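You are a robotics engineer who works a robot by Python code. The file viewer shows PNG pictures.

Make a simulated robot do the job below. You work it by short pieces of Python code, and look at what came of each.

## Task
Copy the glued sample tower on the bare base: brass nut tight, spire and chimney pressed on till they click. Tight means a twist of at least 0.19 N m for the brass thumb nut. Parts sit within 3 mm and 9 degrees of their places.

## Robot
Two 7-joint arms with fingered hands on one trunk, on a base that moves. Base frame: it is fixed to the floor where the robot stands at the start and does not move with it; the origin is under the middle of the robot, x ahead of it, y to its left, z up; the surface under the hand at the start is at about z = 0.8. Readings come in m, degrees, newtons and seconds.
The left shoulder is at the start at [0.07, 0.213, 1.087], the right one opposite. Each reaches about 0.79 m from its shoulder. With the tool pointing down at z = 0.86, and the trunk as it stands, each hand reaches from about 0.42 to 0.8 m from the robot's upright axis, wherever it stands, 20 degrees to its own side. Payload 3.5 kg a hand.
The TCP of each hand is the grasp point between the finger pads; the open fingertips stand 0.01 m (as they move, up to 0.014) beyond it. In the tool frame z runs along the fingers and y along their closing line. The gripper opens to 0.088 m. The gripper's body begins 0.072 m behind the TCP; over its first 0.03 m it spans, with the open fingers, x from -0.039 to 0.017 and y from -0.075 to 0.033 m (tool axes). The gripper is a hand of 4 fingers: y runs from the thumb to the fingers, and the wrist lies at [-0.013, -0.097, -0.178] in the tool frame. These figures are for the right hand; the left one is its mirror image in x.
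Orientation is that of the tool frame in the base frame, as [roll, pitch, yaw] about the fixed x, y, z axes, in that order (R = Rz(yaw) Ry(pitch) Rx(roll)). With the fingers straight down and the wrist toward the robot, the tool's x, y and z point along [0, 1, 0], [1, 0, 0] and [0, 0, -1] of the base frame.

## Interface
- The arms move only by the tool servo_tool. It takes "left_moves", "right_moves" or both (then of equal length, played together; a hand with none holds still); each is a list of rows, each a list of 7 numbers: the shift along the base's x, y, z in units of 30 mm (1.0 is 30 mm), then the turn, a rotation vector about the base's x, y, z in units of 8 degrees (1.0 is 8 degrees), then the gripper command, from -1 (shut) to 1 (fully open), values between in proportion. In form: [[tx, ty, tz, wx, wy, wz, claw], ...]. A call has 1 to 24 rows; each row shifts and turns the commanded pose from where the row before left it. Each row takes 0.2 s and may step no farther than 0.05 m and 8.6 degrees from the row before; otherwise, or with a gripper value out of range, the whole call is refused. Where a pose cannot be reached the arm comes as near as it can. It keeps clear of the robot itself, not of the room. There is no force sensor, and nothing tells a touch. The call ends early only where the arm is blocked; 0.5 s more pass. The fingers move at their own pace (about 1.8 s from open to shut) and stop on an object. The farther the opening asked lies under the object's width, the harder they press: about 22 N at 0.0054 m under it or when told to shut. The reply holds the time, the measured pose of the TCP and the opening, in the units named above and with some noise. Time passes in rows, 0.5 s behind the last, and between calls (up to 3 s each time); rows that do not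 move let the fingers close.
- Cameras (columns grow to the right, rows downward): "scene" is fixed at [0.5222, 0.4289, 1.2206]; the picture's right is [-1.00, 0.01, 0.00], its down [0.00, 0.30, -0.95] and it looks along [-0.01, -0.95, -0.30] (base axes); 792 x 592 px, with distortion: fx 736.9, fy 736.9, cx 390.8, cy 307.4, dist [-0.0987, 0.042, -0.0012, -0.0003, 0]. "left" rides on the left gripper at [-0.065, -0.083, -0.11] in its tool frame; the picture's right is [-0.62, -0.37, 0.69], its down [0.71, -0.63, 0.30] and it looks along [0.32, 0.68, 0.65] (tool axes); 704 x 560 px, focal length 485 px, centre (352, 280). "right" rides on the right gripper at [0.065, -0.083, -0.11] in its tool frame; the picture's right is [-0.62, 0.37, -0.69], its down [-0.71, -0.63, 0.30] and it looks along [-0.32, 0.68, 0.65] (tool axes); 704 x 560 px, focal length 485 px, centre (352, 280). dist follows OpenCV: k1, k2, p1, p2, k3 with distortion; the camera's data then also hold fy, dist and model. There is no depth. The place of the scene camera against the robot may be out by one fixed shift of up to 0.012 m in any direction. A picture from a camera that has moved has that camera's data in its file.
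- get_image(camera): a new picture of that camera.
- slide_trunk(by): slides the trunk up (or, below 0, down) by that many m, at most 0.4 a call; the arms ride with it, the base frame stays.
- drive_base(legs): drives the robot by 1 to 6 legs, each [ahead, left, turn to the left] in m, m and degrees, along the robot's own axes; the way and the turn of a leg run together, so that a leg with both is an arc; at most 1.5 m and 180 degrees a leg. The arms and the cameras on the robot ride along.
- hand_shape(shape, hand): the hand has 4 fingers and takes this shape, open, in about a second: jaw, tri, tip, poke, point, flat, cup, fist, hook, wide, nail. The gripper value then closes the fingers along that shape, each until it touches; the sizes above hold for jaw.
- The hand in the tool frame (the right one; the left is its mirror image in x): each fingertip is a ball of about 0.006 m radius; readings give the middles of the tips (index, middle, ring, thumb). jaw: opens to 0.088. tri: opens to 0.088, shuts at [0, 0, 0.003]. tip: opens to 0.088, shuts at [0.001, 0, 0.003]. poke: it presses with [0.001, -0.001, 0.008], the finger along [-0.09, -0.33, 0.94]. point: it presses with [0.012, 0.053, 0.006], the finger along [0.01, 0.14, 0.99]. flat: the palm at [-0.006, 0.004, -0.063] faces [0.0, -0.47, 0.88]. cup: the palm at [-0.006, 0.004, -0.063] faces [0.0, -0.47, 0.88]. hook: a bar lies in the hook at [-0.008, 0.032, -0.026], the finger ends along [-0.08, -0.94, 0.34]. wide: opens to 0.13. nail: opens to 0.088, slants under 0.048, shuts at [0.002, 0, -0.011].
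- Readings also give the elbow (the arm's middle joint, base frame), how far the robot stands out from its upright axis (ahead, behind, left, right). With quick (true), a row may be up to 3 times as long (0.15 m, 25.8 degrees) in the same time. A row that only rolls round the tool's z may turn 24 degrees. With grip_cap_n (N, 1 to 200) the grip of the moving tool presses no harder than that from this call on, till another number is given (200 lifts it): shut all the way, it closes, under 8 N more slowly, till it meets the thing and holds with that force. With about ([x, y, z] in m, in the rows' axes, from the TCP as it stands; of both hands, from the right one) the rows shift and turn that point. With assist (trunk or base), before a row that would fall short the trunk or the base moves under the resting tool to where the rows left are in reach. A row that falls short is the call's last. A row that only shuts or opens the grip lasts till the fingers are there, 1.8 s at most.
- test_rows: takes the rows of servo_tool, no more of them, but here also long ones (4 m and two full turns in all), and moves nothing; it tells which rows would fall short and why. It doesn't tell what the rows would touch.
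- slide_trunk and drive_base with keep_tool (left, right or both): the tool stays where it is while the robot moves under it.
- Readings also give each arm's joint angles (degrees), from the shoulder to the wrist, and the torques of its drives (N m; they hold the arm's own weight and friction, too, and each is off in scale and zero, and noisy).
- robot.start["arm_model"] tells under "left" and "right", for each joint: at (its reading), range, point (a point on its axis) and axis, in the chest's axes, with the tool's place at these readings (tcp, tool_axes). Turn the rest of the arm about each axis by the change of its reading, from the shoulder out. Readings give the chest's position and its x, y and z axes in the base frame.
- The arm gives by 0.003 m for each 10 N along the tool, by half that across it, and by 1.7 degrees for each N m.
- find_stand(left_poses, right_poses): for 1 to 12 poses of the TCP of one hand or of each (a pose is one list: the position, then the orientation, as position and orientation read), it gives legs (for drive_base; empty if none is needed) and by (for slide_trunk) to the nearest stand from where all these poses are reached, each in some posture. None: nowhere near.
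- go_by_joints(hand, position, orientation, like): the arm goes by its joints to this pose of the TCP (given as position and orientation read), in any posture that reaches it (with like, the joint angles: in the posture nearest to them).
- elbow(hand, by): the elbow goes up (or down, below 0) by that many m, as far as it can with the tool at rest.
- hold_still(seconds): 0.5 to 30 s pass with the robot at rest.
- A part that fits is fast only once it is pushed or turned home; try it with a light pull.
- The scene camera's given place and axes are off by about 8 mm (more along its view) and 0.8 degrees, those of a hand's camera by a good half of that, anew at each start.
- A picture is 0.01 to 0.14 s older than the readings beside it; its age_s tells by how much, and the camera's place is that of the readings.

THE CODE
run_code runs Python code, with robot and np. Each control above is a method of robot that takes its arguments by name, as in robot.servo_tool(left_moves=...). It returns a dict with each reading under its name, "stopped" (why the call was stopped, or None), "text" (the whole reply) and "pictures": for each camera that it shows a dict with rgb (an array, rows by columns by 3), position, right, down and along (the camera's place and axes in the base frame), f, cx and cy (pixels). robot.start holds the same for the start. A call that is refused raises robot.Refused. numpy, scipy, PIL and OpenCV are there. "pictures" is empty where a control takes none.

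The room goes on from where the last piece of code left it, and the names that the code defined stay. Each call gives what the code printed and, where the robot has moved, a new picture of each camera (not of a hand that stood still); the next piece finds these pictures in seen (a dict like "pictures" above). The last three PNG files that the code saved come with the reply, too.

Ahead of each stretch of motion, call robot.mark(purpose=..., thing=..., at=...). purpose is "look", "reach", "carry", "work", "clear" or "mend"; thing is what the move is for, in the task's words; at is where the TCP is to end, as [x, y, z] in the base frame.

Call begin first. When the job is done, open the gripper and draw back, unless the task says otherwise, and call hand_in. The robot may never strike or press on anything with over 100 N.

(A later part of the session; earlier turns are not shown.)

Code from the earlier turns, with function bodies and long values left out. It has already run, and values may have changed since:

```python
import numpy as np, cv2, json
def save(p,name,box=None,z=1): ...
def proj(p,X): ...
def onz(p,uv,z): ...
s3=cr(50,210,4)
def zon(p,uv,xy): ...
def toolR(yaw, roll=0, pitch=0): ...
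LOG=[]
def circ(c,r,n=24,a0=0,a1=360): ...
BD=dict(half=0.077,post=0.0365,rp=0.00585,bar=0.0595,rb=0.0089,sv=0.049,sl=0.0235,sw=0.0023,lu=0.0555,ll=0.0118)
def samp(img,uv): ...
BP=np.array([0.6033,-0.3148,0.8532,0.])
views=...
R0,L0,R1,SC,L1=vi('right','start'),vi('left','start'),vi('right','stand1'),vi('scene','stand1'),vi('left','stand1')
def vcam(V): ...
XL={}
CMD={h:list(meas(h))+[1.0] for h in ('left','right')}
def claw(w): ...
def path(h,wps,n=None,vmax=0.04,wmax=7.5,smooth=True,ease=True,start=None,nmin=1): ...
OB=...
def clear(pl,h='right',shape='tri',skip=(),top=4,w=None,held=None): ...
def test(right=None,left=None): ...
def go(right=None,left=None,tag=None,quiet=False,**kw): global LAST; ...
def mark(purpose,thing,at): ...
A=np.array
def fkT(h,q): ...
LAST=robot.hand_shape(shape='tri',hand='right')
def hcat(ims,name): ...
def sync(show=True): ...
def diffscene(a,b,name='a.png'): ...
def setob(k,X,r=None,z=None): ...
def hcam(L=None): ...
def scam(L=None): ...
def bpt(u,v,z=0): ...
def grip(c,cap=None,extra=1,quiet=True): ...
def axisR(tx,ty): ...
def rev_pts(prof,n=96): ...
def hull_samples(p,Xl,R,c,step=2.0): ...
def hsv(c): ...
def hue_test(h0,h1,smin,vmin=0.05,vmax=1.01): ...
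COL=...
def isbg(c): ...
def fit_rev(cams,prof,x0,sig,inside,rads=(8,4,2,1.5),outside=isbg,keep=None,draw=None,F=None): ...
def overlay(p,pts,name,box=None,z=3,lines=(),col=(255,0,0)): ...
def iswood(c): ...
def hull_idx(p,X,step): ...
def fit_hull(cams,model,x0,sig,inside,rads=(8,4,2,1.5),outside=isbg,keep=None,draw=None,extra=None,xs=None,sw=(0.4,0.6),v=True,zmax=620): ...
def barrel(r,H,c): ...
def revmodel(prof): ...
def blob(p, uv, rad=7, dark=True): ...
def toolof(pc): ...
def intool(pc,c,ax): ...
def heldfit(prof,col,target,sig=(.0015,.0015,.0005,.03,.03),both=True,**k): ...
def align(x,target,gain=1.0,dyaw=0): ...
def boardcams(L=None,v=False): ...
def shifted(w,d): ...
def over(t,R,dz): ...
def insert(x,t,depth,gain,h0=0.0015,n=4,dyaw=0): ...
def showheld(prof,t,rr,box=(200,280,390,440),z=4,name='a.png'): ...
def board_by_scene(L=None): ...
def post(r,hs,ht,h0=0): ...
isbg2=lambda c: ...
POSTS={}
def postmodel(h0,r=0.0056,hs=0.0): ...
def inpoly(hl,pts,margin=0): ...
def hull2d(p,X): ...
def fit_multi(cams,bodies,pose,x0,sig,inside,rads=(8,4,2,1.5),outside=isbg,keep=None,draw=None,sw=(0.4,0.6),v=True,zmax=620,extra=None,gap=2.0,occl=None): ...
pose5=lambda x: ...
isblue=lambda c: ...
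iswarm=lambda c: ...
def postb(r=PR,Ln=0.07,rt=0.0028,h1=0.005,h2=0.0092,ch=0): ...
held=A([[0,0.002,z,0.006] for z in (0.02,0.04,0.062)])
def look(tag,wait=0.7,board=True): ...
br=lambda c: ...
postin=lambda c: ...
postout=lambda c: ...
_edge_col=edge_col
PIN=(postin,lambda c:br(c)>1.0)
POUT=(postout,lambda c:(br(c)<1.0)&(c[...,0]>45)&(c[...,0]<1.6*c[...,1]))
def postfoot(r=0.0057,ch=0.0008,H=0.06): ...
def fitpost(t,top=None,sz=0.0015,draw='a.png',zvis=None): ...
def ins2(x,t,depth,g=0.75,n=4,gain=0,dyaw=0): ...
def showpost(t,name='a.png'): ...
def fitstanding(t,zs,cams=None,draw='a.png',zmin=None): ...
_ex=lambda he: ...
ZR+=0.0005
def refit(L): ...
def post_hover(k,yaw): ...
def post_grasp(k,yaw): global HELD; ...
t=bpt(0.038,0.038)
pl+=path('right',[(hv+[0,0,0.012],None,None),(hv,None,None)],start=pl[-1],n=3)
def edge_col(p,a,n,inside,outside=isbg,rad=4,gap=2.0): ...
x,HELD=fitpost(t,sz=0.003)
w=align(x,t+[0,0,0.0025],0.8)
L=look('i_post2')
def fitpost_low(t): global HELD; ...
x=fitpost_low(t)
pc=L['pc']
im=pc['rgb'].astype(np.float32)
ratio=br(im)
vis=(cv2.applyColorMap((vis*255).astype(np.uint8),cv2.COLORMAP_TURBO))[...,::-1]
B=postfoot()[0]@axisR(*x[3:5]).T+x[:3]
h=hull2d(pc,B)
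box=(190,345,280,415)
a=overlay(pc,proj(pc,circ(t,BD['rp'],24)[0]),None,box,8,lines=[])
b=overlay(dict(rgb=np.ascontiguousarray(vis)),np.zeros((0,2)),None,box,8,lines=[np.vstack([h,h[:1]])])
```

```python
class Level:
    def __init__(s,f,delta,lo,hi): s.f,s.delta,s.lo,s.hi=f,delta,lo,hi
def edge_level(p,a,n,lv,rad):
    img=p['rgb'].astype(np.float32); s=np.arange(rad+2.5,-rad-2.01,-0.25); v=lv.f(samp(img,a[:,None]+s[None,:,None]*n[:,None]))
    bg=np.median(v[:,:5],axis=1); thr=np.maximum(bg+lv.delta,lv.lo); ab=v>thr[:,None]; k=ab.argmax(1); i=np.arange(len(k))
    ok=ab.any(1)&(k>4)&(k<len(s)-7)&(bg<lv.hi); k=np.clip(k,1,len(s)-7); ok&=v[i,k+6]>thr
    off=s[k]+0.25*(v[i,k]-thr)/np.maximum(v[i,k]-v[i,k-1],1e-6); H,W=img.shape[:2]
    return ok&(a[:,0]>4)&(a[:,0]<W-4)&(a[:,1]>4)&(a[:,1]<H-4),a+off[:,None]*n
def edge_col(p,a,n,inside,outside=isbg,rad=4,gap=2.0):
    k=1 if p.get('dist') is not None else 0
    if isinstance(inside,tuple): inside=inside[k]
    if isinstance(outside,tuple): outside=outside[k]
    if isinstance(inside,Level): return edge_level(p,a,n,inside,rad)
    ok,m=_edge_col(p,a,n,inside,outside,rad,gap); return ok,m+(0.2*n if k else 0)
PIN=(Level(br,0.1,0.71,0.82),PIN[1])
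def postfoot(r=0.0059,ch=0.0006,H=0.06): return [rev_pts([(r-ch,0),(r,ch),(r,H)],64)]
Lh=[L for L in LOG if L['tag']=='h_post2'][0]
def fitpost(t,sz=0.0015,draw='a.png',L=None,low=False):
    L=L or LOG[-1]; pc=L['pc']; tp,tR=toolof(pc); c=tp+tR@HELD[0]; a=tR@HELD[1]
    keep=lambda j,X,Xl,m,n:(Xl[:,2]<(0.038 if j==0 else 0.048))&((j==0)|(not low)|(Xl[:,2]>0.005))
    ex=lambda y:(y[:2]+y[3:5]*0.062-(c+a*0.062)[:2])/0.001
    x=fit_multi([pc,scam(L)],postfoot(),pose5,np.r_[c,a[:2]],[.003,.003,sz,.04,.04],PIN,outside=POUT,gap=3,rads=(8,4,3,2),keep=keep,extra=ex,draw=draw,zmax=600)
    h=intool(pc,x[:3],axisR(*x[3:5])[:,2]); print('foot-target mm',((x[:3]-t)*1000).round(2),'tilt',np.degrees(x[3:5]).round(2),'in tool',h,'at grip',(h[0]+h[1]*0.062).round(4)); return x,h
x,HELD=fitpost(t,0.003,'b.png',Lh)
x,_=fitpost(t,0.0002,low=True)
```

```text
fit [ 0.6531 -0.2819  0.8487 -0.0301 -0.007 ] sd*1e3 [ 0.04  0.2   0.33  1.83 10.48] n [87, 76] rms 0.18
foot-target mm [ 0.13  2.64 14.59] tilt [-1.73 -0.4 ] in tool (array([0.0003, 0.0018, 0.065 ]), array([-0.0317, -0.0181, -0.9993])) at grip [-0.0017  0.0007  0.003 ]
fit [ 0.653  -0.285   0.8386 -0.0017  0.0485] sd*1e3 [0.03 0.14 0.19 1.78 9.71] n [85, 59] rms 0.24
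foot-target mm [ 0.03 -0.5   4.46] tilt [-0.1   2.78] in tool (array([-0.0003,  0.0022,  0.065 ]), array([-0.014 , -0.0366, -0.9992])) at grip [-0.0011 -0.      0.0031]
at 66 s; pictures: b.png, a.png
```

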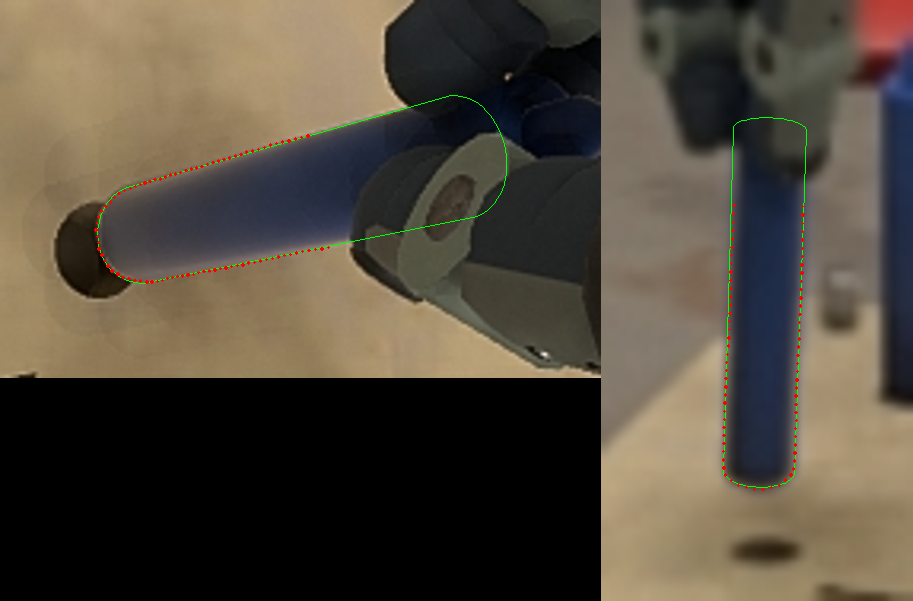

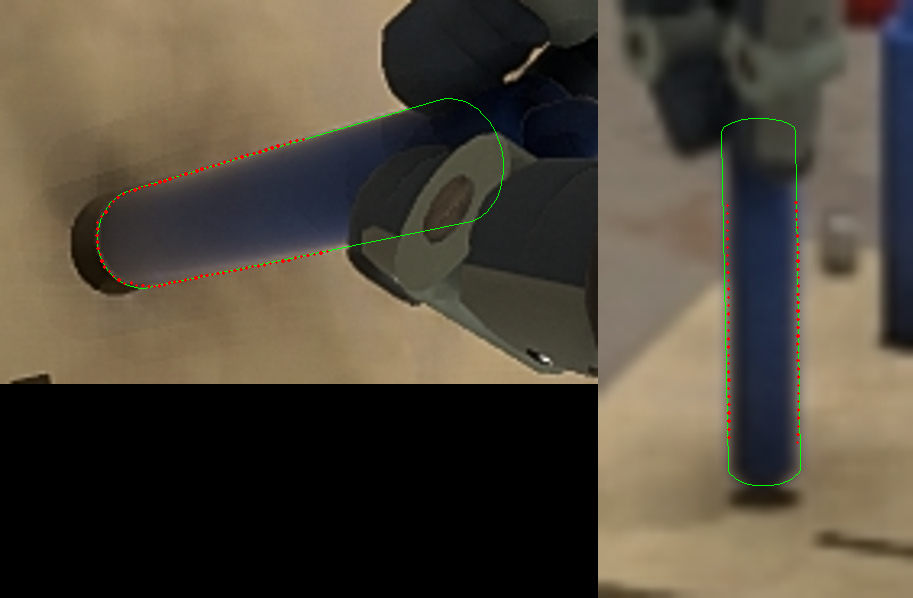

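```python
x[1]-=0.0002; x[2]-=0.0003
go(ins2(x,t,0.0133,g=0.8,n=5),quiet=True); L=look('d_post2'); HELD=(_[0],A([-0.03,0.015,-1.])); showpost(t)
```

```text
[d_post2] pose [ 0.6528 -0.2807  0.8877] [-47.07  -2.52  -0.12] nb 104 | est-cmd mm [-1.02 -0.12  1.6 ] deg [-0.02 -0.16 -0.  ] | rep-est [-0.83 -1.71 -0.56] w 0.0029
pred foot-target [ -0.84  -0.08 -11.4 ]
at 68 s; pictures: scene, right, a.png
```

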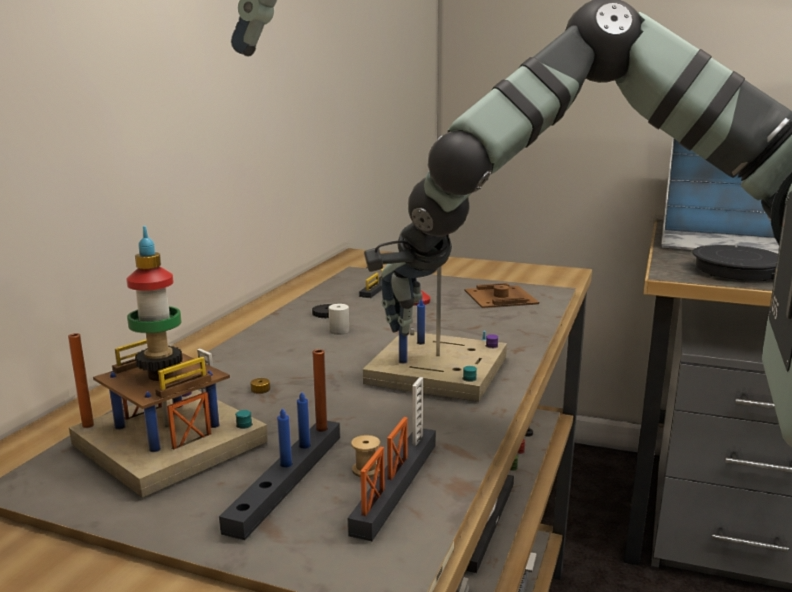

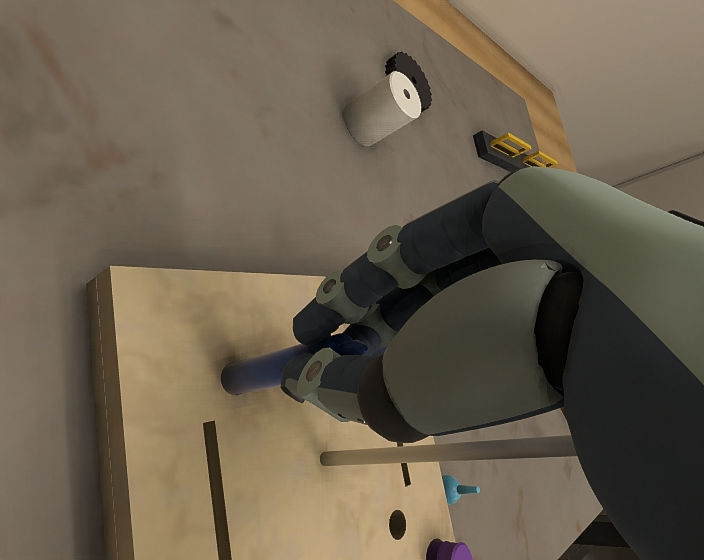

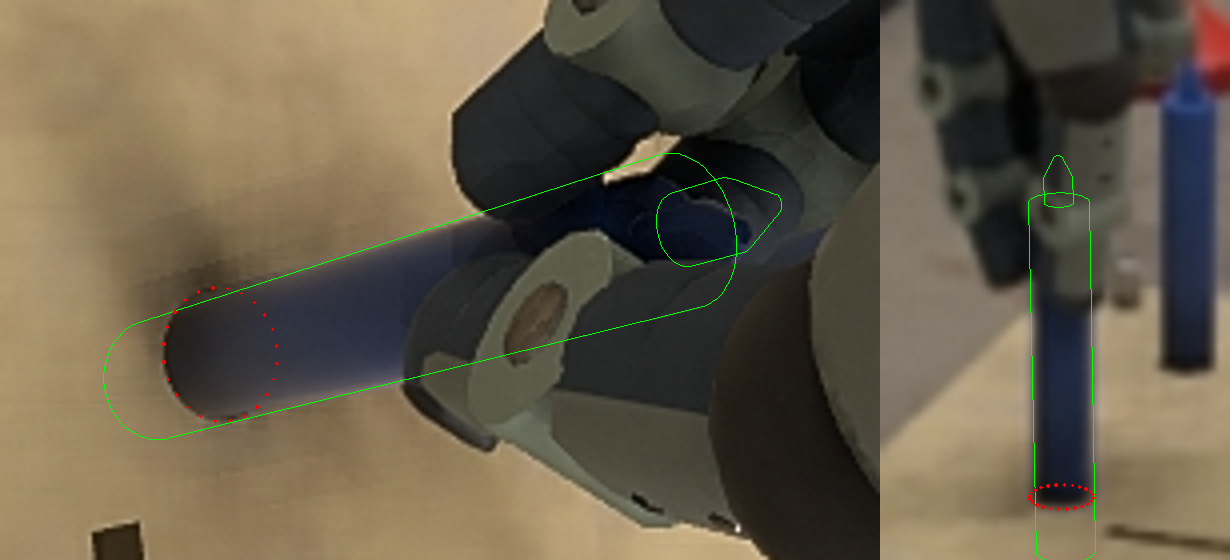

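```python
w=CMD['right']; mark('clear','blue post',w[0]+[0,0,0.03])
go([[w[0],w[1],claw(0.02)]],quiet=True); L=look('r_post2'); x=fitstanding(t,BP[2]+0.058)
```

```text
[r_post2] pose [ 0.653  -0.2801  0.8862] [-47.08  -2.6    0.05] nb 107 | est-cmd mm [ 0.18  0.64 -1.48] deg [ 0.07  0.18 -0.02] | rep-est [-1.54 -2.04  0.26] w 0.0176
fit [ 0.6533 -0.2837  0.8931  0.0043  0.0157] sd*1e3 [ 0.05  0.51  0.47  3.7  10.38] n [20, 65] rms 0.24
shoulder-hole mm [ 0.35  0.79 58.97]
at 69 s; pictures: scene, right, a.png
```

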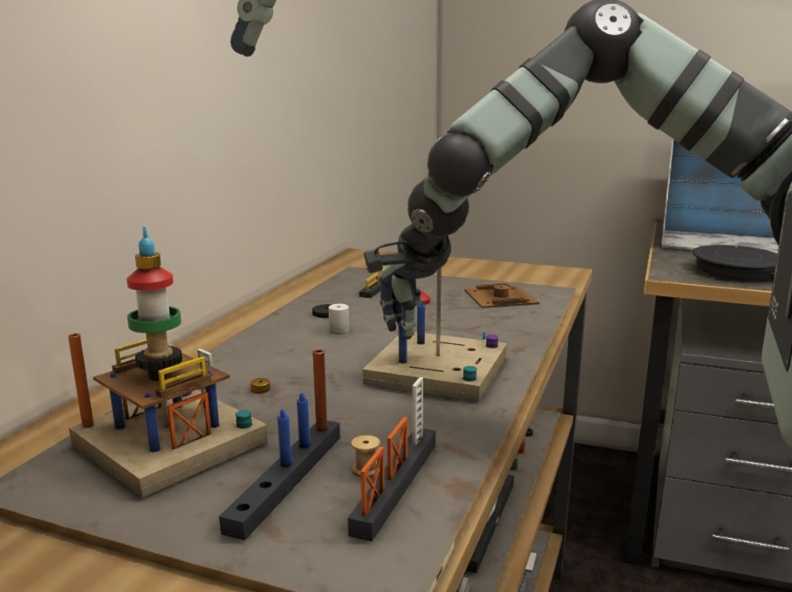

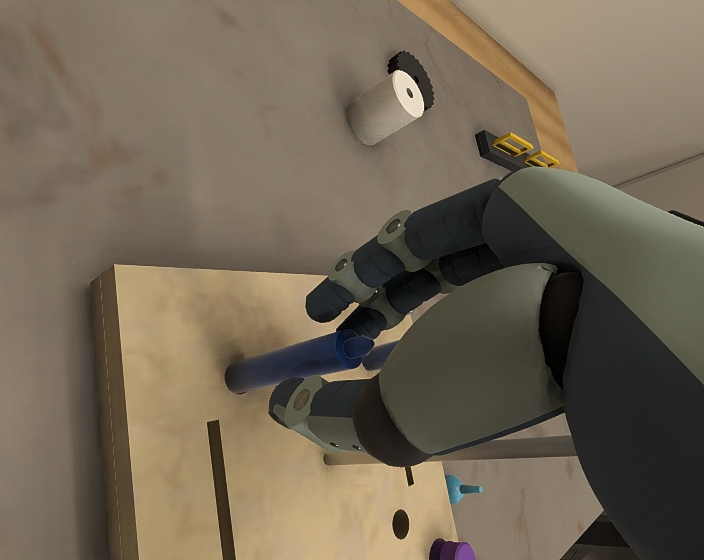

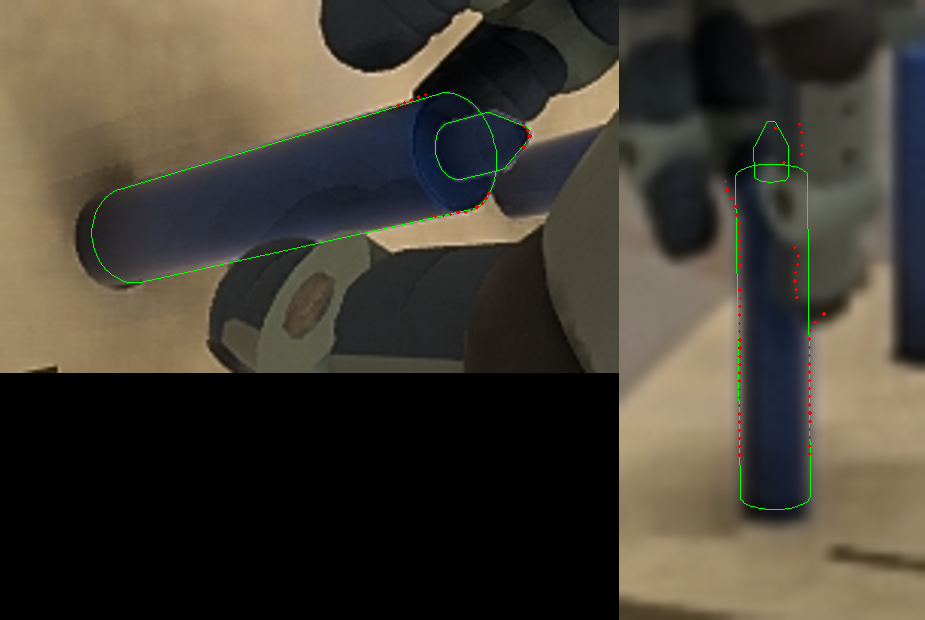

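```python
setob('postB',t+[0,0,0.067],r=0.0058)
GX=A([0.0003,0.0035,-0.007])
def post_grasp(k,yaw):
    global HELD
    g=POSTS[k]; L=look('a_'+k,board=False)
    x=fit_multi([L['pc']],lambda x:postb(Ln=0.05,r=x[5]),pose5,[g[0],g[1],0.8845,0,0,0.0059],[.003,.003,.0003,.005,.005,.0002],isblue,outside=iswarm,gap=3,rads=(12,6,3,1.5),keep=lambda j,X,Xl,m,n:X[:,2]>ZR+0.012,draw='b.png')
    assert np.linalg.norm(x[:2]-g[:2])<0.005
    R=toolR(yaw); gp=x[:3]-R@GX
    go(path('right',[(gp,R,claw(0.022))],n=3)+[[gp,R,-1]]*2,quiet=True,grip_cap_n=7); print(LAST['right_fingertips']); L=look('c_'+k,board=False)
    save(L['pc'],'c.png',(210,280,410,430),4); OB.pop(k); HELD=(A([0.0,0.0035,0.065]),A([-0.015,0,-1.]))
    assert 0.002<LAST['right_grip_width']<0.009
hp,R=post_hover('post3',25); p,R0_,_=CMD['right']
mark('reach','blue post',hp-[0,0,0.027])
pl=path('right',[(p+[0,0,0.045],toolR(-47),None),(A([0.665,-0.22,0.965]),toolR(-35),None),(A([0.66,-0.08,0.975]),toolR(0),claw(0.028)),(hp+[0,0,0.045],R,None),(hp,R,None)],vmax=0.046)
clear(pl,skip=['postB'],top=4)
go(pl,quiet=True); post_grasp('post3',25)
```

```text
n 13 ik 0.0 q [124.  -9.  45.  79.  31.  -7. -17.] clear mm: [('post3', 8, 13, 0), ('rod', 17, 1, 49), ('post4', 28, 13, 28), ('chim', 36, 9, 10)]
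[a_post3] pose [0.6714 0.0064 0.9058] [24.89 -0.35 -0.14] nb 0 | est-cmd mm [ 0.13 -0.65 -0.16] deg [-0.26 -0.27 -0.11] | rep-est [ 0.2  -0.97 -0.24] w 0.0269
fit [ 0.6758  0.0084  0.8845  0.0009 -0.0012  0.0059] sd*1e3 [0.25 0.05 0.29 4.31 1.46 0.02] n [90] rms 0.15
[[0.0078, 0.0072, 0.0031], [-0.0075, 0.0069, 0.0028], [-0.0214, -0.0061, -0.0485], [-0.0002, -0.0085, 0.0016]]
[c_post3] pose [0.6729 0.0064 0.877 ] [24.79 -0.34 -0.01] nb 0 | est-cmd mm [ 0.13 -0.27 -0.53] deg [-0.3  -0.15 -0.21] | rep-est [ 0.2  -0.4  -0.79] w 0.0061
at 75 s; pictures: scene, right, b.png, c.png
```

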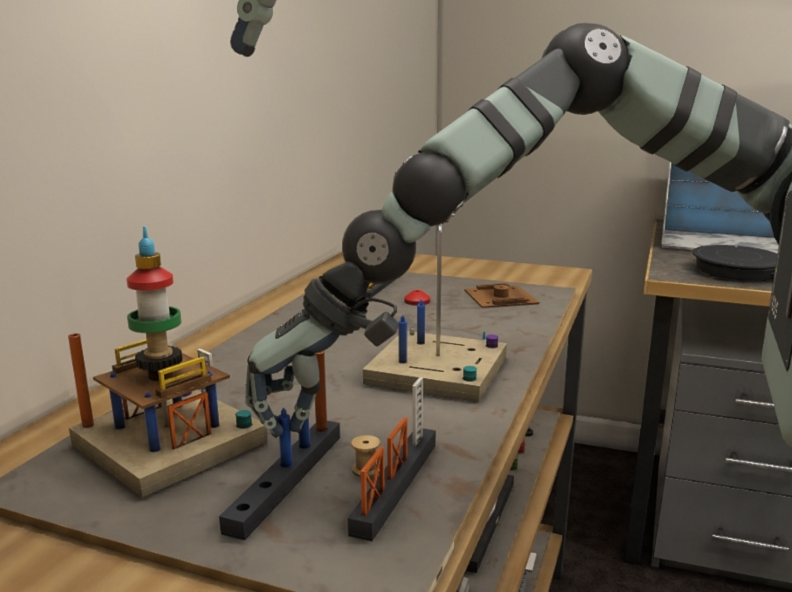

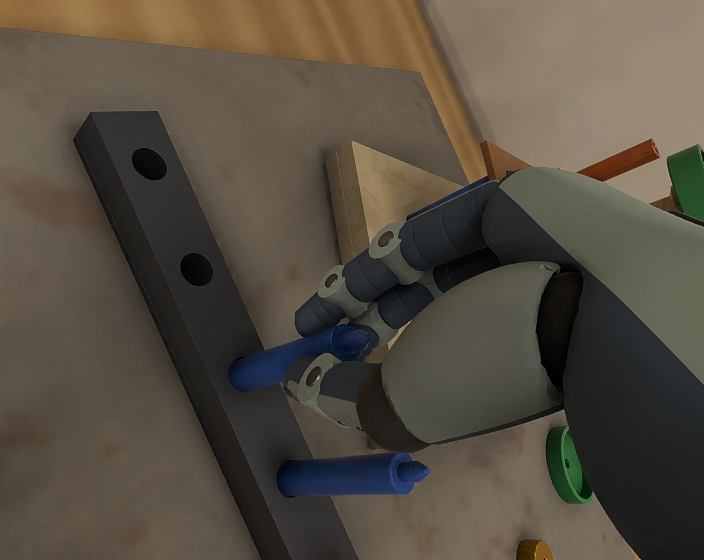

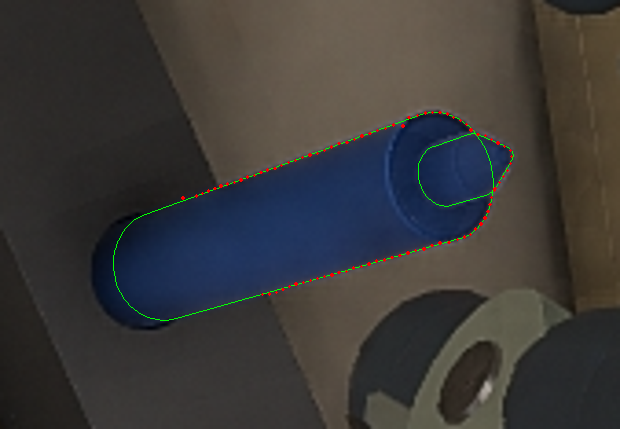

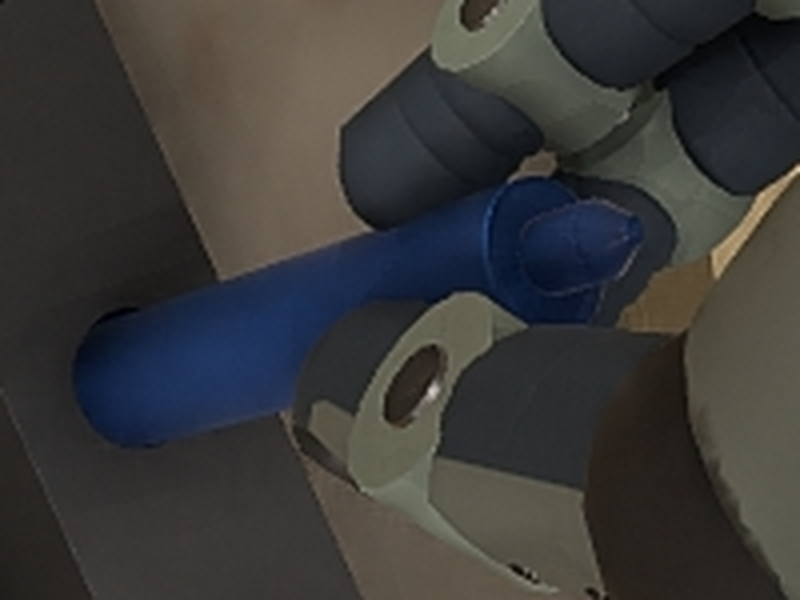

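```python
def fitpost(t,sz=0.0015,draw='a.png',L=None,low=False):
    L=L or LOG[-1]; pc=L['pc']; tp,tR=toolof(pc); c=tp+tR@HELD[0]; a=tR@HELD[1]; gpt=tp+tR@A([-0.001,0.0037,0.003])
    keep=lambda j,X,Xl,m,n:(Xl[:,2]<(0.038 if j==0 else 0.048))&((j==0)|(not low)|(Xl[:,2]>0.005))
    ex=lambda y:(y[:2]+y[3:5]*0.062-gpt[:2])/0.0005
    x=fit_multi([pc,scam(L)],postfoot(),pose5,np.r_[c,a[:2]],[.003,.003,sz,.04,.04],PIN,outside=POUT,gap=3,rads=(10,5,3,2),keep=keep,extra=ex,draw=draw,zmax=560)
    h=intool(pc,x[:3],axisR(*x[3:5])[:,2]); print('foot-target mm',((x[:3]-t)*1000).round(2),'tilt',np.degrees(x[3:5]).round(2),'in tool',h,'at grip',(h[0]+h[1]*0.062).round(4)); return x,h
t=bpt(-0.038,-0.038); R=toolR(22); p,Rc,_=CMD['right']
mark('carry','blue post',[t[0],t[1],0.885])
hv=t+[0,0,0.009]-R@HELD[0]
pl=path('right',[(p+[0,0,0.027],None,None)],n=3,ease=False)
pl+=path('right',[(p+[-0.01,0,0.125],R,None),(A([0.59,-0.06,1.01]),None,None),(A([0.53,-0.22,0.98]),None,None),(A([0.53,-0.35,0.955]),None,None),(hv+[-0.012,-0.004,0.028],R,None)],start=pl[-1],vmax=0.046)
pl+=path('right',[(hv+[0,0,0.012],None,None),(hv,None,None)],start=pl[-1],n=3)
clear(pl,w=0.01,held=held,top=5)
go(pl,quiet=True); L=look('h_post3'); x,HELD=fitpost(t,sz=0.0015)
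```

```text
n 19 ik 0.2 q [152.  59.  21. 120.  34.  -1. -60.] clear mm: [('floor', 2, 1, 59), ('purple', 17, 19, 59), ('post4', 18, 1, 26), ('rod', 19, 19, 38), ('lad', 31, 9, 59)]
[h_post3] pose [ 0.5742 -0.3629  0.9087] [21.98 -0.16  0.13] nb 180 | est-cmd mm [ 0.45 -1.08  0.55] deg [-0.2   0.06 -0.02] | rep-est [-0.14  0.06  0.21] w 0.0046
fit [ 0.5744 -0.3624  0.8475  0.031  -0.0067] sd*1e3 [0.14 0.05 0.24 5.57 2.18] n [91, 75] rms 0.15
foot-target mm [-2.59 -1.91 13.4 ] tilt [ 1.78 -0.39] in tool (array([0.0005, 0.0005, 0.0611]), array([-0.0207,  0.0239, -0.9995])) at grip [-0.0007  0.002  -0.0008]
at 80 s; pictures: scene, right, a.png
```

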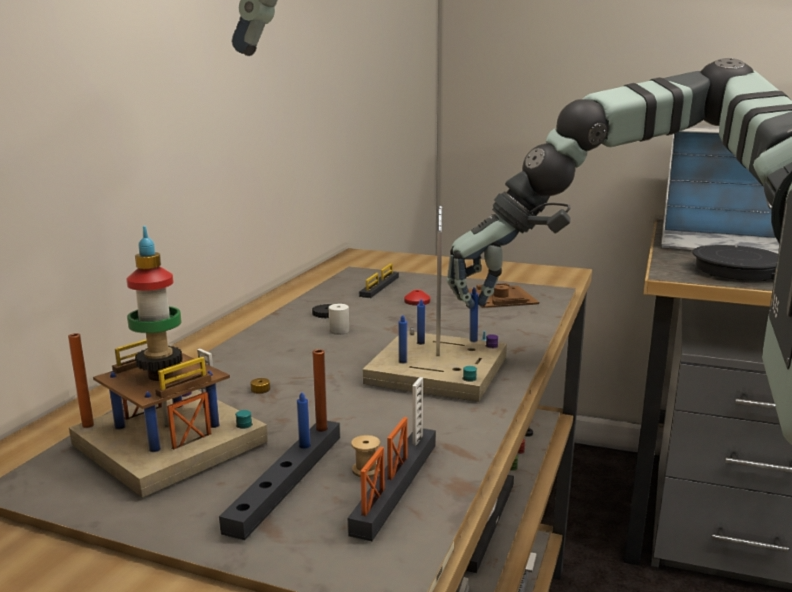

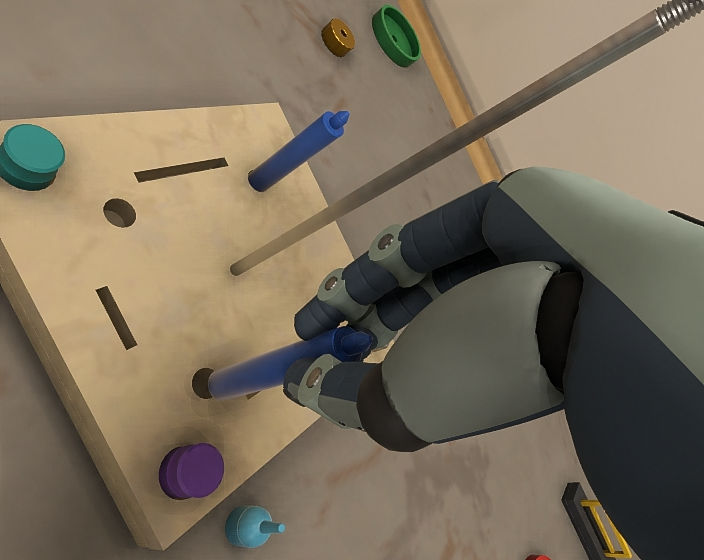

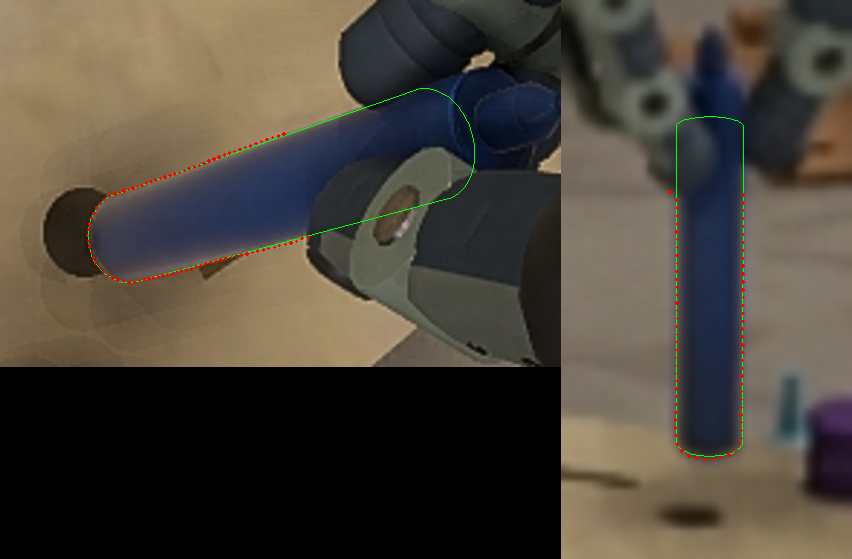

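```python
def post_finish(k,x,t):
    global HELD
    w=align(x,t+[0,0,0.003],0.8); h=x[2]-t[2]-0.003
    go([shifted(w,[0,0,0.7*h]),shifted(w,[0,0,0.3*h]),w],quiet=True); L=look('i_'+k)
    x,HELD=fitpost(t,0.0003,'b.png',low=True)
    if np.linalg.norm(x[:2]-t[:2])>0.0015: print('too far'); return x
    go(ins2(x,t,0.0135,g=0.7,n=5),quiet=True); L=look('d_'+k); showpost(t); return x
x=post_finish('post3',x,t)
```

```text
[i_post3] pose [ 0.575  -0.3604  0.8979] [21.96 -1.04 -1.37] nb 178 | est-cmd mm [-0.19  0.29 -0.36] deg [ 0.06 -0.31 -0.  ] | rep-est [-0.68 -0.26 -0.22] w 0.0046
fit [ 0.577  -0.3602  0.837   0.0042 -0.0003] sd*1e3 [0.15 0.05 0.23 5.77 2.15] n [91, 57] rms 0.23
foot-target mm [0.04 0.29 2.91] tilt [ 0.24 -0.02] in tool (array([0.0005, 0.0004, 0.0609]), array([-0.02  ,  0.0278, -0.9994])) at grip [-0.0007  0.0021 -0.0011]
[d_post3] pose [ 0.5747 -0.3602  0.8836] [21.95 -1.11 -1.47] nb 178 | est-cmd mm [-0.33  0.35  2.1 ] deg [-0.02 -0.11 -0.  ] | rep-est [-0.43 -0.91  0.07] w 0.0046
pred foot-target [ -0.19   0.42 -11.4 ]
at 82 s; pictures: scene, right, b.png, a.png
```

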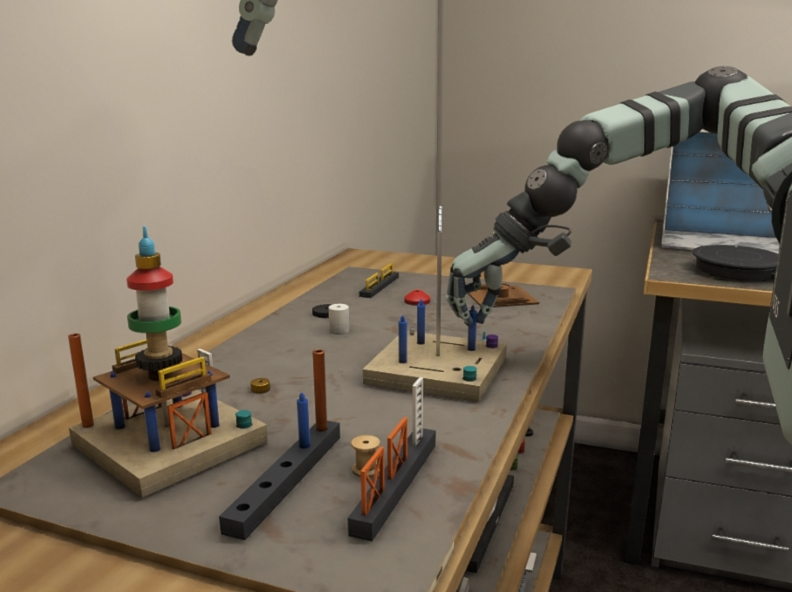

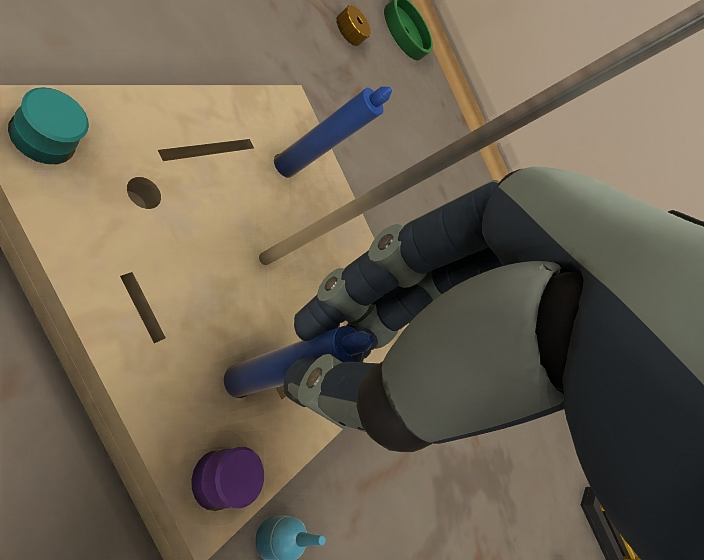

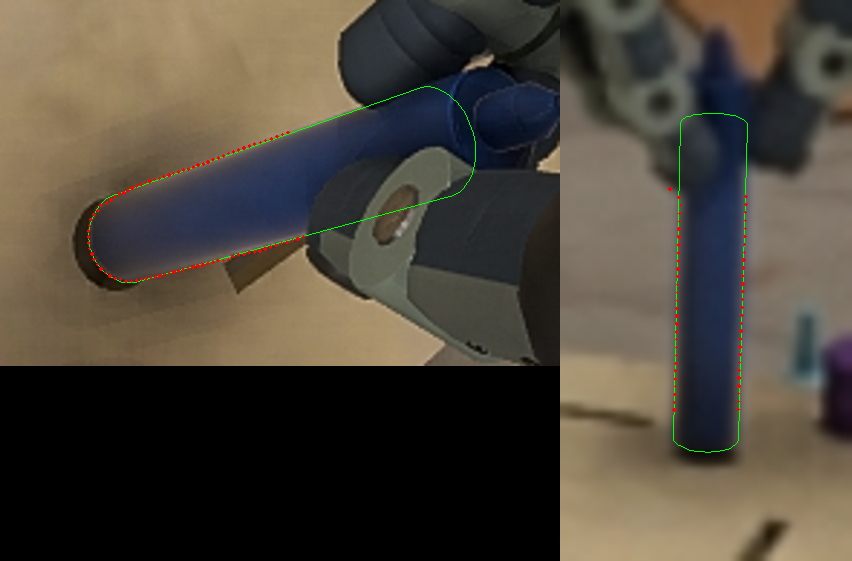

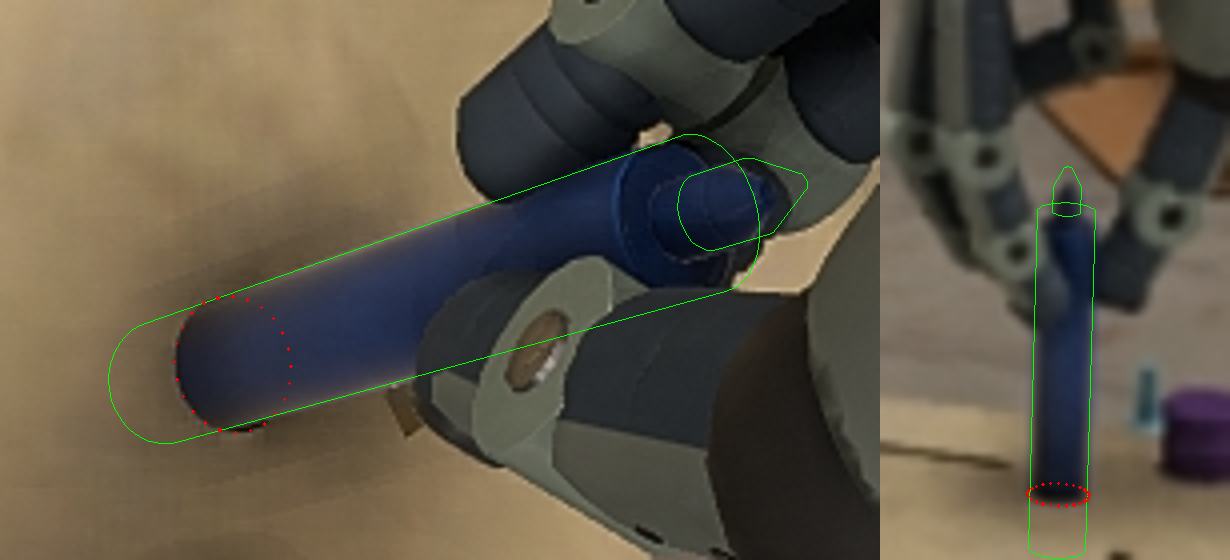

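```python
w=CMD['right']; mark('clear','blue post',w[0]+[0,0,0.03])
go([[w[0],w[1],claw(0.02)]],quiet=True); L=look('r_post3'); x=fitstanding(t,BP[2]+0.058,draw=None); setob('postD',t+[0,0,0.067],r=0.0058)
def byt(tg): return [L for L in LOG if L['tag']==tg][-1]
ims=[]; pin=bpt(0.062,-0.068)
for tg in ('v2b','h_purple','h_post1','d_post1'):
    pc=refit(byt(tg)); u=proj(pc,pin+[0,0,0.005]); 
    ims.append(overlay(pc,proj(pc,[pin+[0,0,0.0098]]),None,np.r_[u-24,u+24],8,lines=[proj(pc,circ(pin,0.0036,24)[0]),proj(pc,circ(pin+[0,0,0.0098],0.0022,24)[0])]))
hcat(ims,'a.png')
c=XL['chim']
CH=fit_multi([vcam(views[i]) for i in (R0,L1,SC)],lambda x:[rev_pts([(x[3],-0.09),(x[3],0)],64)],lambda x:(np.eye(3),x[:3]),[c[0],c[1],c[2],0.006],[.002,.002,.003,.001],COL['chim'],outside=lambda c:hsv(c)[1]<0.45,rads=(3,2,1.5),keep=lambda j,X,Xl,m,n:X[:,2]>ZR+0.012,draw='b.png',zmax=450)
ps=vcam(views[SC]); sA,sB,sD=XL['sA'],XL['sB'],XL['sD']; zs=(sA[2]+sB[2])/2; print('sample top',zs)
ft=onz(ps,s3(152,862),BP[2]); print(ft,zon(ps,s3(97,500),ft[:2])[0]-BP[2])
```

```text
[r_post3] pose [ 0.5744 -0.3607  0.882 ] [21.96 -1.02 -1.37] nb 177 | est-cmd mm [-0.34 -0.51 -1.56] deg [0.04 0.13 0.  ] | rep-est [-0.07  0.45  0.71] w 0.0214
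fit [ 0.5768 -0.3605  0.8923 -0.0021 -0.0039] sd*1e3 [0.15 0.06 0.16 5.05 4.79] n [29, 82] rms 0.07
shoulder-hole mm [-0.21 -0.   58.18]
fit [ 0.6748 -0.0764  0.9239  0.0063] sd*1e3 [0.05 0.04 0.14 0.03] n [75, 74, 147] rms 0.18
sample top 0.8341853517833548
[0.925  0.0195 0.8341] 0.11021109200349255
at 84 s; pictures: scene, right, a.png, b.png
```

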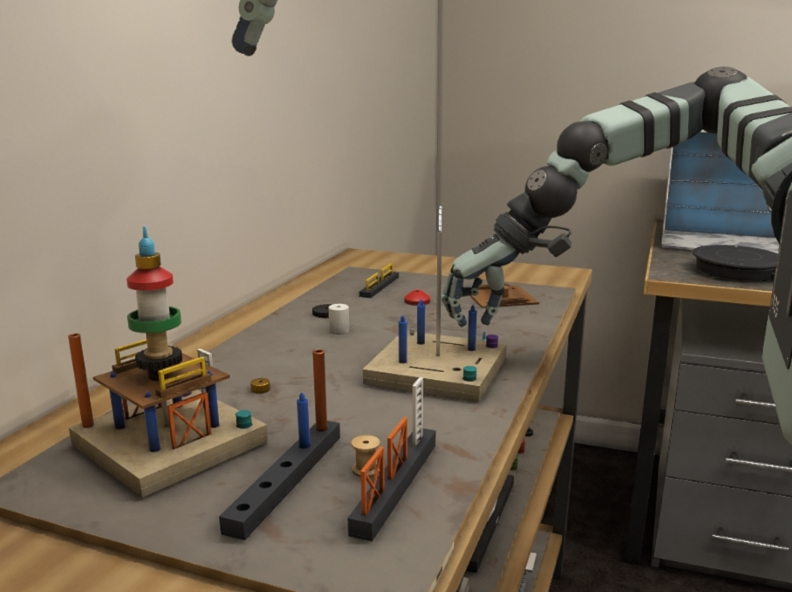

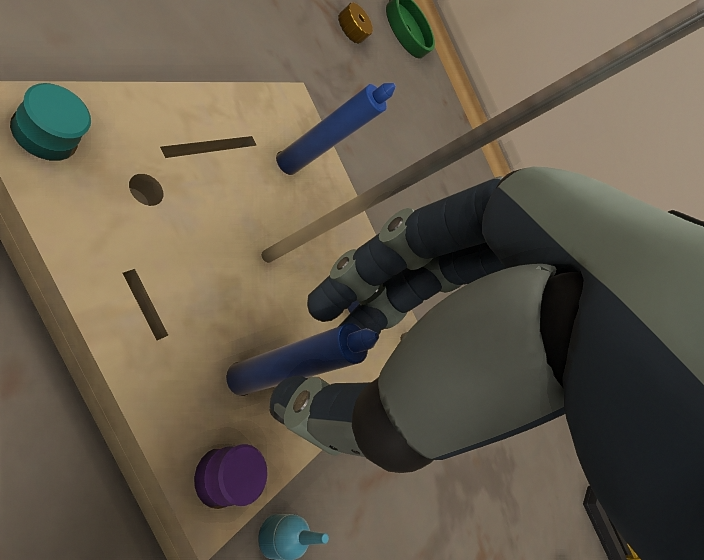

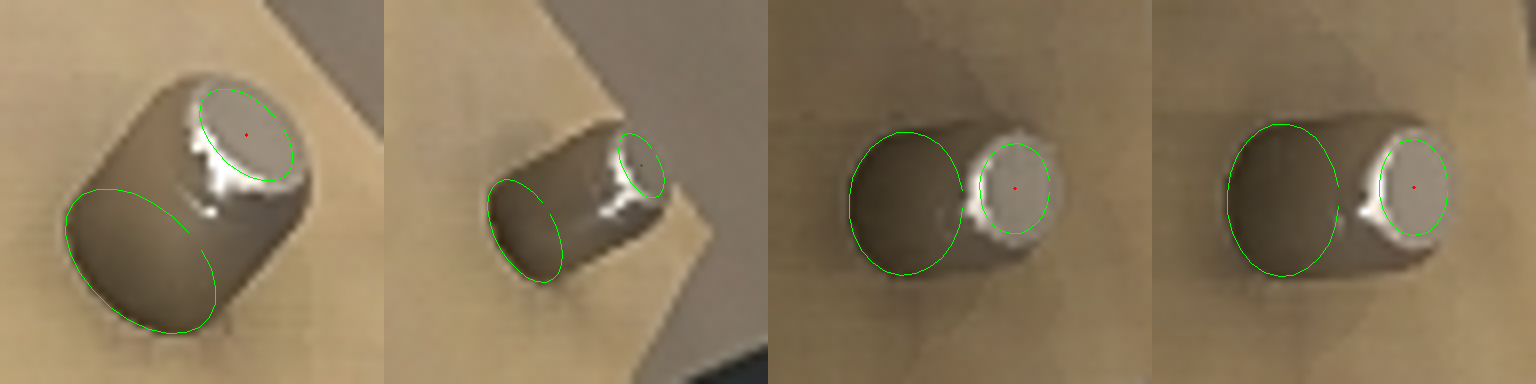

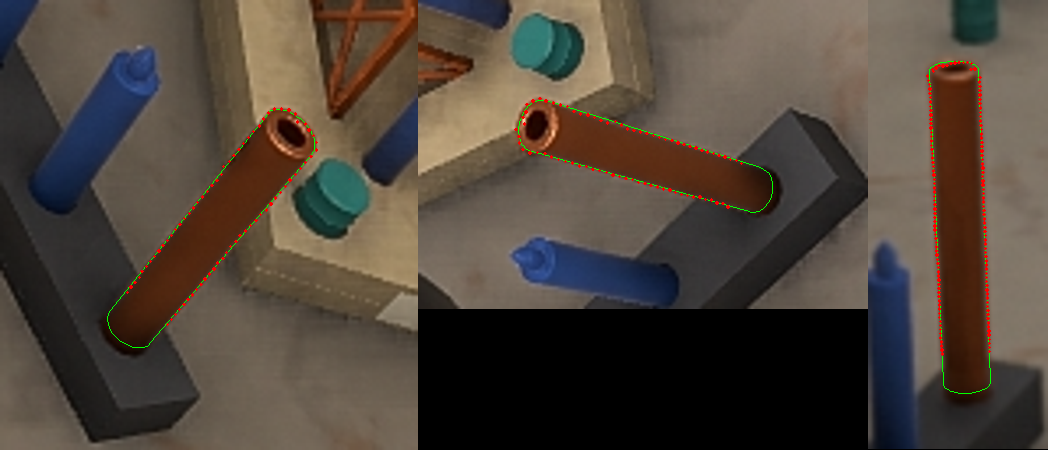

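```python
R=toolR(40); hp=A([CH[0],CH[1],0.94])-R@A([0,0.003,0]); p,R0_,_=CMD['right']
mark('reach','chimney',hp-[0,0,0.046])
pl=path('right',[(p+[0,0,0.045],toolR(22),None),(A([0.535,-0.345,0.95]),None,None),(A([0.535,-0.23,0.965]),toolR(30),None),(A([0.63,-0.12,0.98]),toolR(40),claw(0.03)),(hp+[0,0,0.03],R,None),(hp,R,None)],vmax=0.046)
clear(pl,skip=['postD'],top=4)
go(pl,quiet=True); L=look('a_chim',board=False)
def tube(r=0.0063,h0=-0.09,h1=0): return [rev_pts([(r,h0),(r,h1)],64)]
lowsat=lambda c:hsv(c)[1]<0.45
x=fit_multi([L['pc']],lambda x:tube(x[5]),pose5,[CH[0],CH[1],0.9244,0,0,0.0063],[.003,.003,.0003,.005,.005,.0002],COL['chim'],outside=lambda c:lowsat(c)&isbg(c),gap=3,rads=(12,6,3,1.5),keep=lambda j,X,Xl,m,n:X[:,2]>ZR+0.012,draw='b.png')
```

```text
n 11 ik 0.1 q [124.  13.  52.  88.  31. -11. -46.] clear mm: [('chim', 12, 11, 0), ('rod', 16, 1, 6), ('purple', 32, 1, 28), ('post4', 42, 11, 0)]
[a_chim] pose [ 0.6725 -0.0783  0.9397] [39.82  0.11  0.18] nb 0 | est-cmd mm [-0.   -0.02 -0.27] deg [-0.03  0.21 -0.18] | rep-est [-0.   -0.03 -0.41] w 0.0305
fit [ 0.6745 -0.0769  0.9244 -0.0021 -0.0009  0.0064] sd*1e3 [0.25 0.03 0.3  4.52 0.72 0.02] n [138] rms 0.16
at 86 s; pictures: scene, right, b.png
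```

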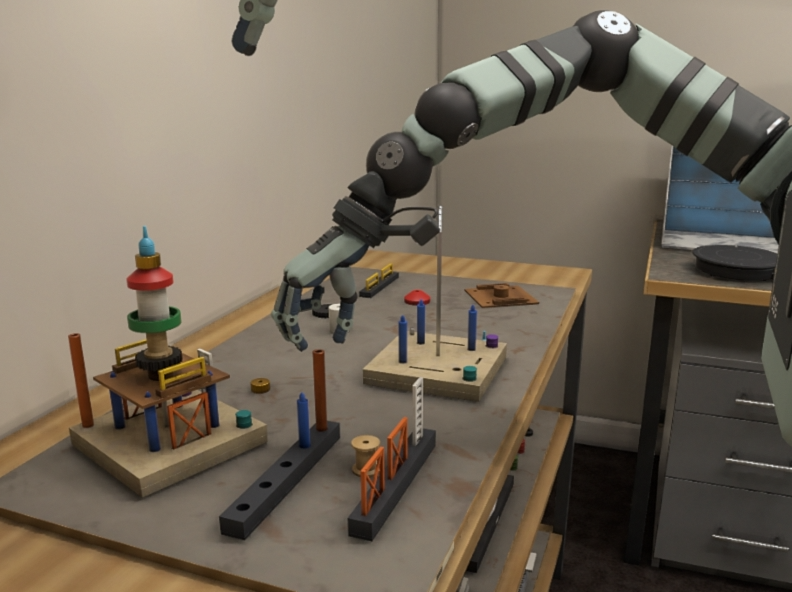

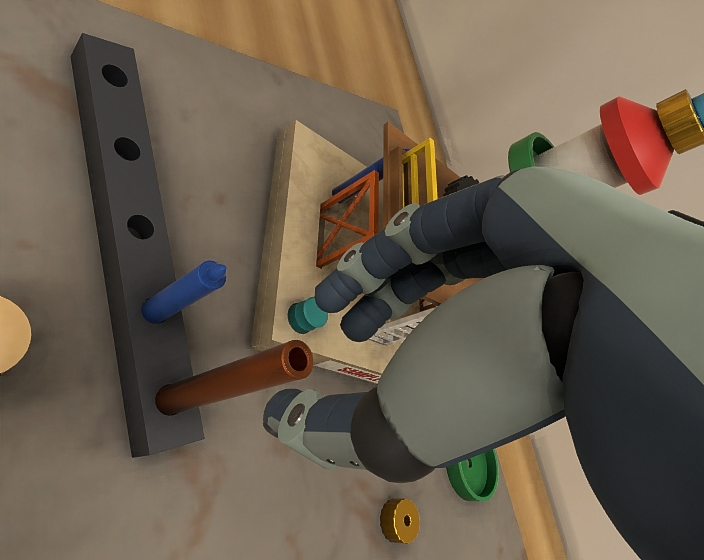

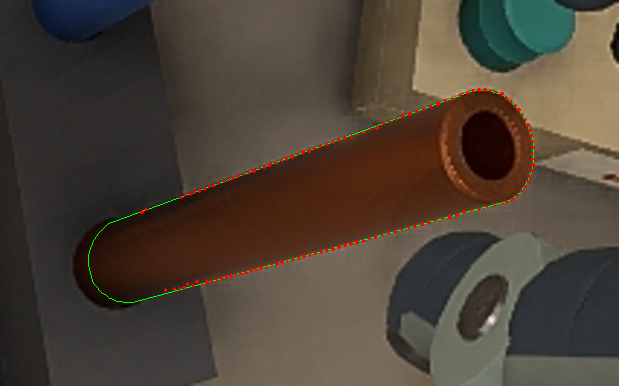

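```python
R=toolR(40); gp=x[:3]-R@A([0.0003,0.003,-0.03])
go(path('right',[(gp,R,claw(0.024))],n=4)+[[gp,R,-1]]*2,quiet=True,grip_cap_n=8); print(LAST['right_fingertips']); L=look('c_chim',board=False)
OB.pop('chim'); HELD=(A([0,0.003,0.08]),A([0,0,-1.])); heldc=A([[0,0.003,z,0.0063] for z in (0.02,0.04,0.06,0.075)])
t=bpt(0.062,-0.068); R=toolR(45); p,Rc,_=CMD['right']; hv=t+[0,0,0.019]-R@HELD[0]
pl=path('right',[(p+[0,0,0.027],None,None)],n=3,ease=False)
pl+=path('right',[(p+[0.005,-0.02,0.085],None,None),(A([0.705,-0.22,1.015]),R,None),(A([0.705,-0.36,1.015]),None,None),(hv+[0.006,-0.006,0.06],R,None)],start=pl[-1],vmax=0.045)
pl+=path('right',[(hv+[0,0,0.03],None,None),(hv,None,None)],start=pl[-1],n=4)
clear(pl,w=0.01,held=heldc,top=6); test(pl)
```

```text
[[0.0076, 0.0082, 0.0024], [-0.0077, 0.0071, 0.003], [-0.0211, -0.0056, -0.054], [-0.0008, -0.0109, 0.002]]
[c_chim] pose [ 0.6724 -0.0791  0.8939] [39.95 -0.04  0.17] nb 0 | est-cmd mm [ 0.03 -0.04 -0.52] deg [-0.13  0.1  -0.05] | rep-est [ 0.05 -0.05 -0.78] w 0.0065
n 17 ik 0.2 q [133.  47.  30.  81.  24. -36. -85.] clear mm: [('floor', 6, 1, 60), ('pin', 8, 17, 60), ('post4', 21, 1, 1), ('postC', 26, 17, 58), ('rod', 53, 11, 34), ('spool', 55, 1, 59)]
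every row is in reach
right fingertips at the last pose, as now bent (base frame): [[0.495, -0.599, 0.931], [0.5, -0.613, 0.931], [0.494, -0.63, 0.988], [0.48, -0.613, 0.933]]
at 90 s; pictures: scene, right
```

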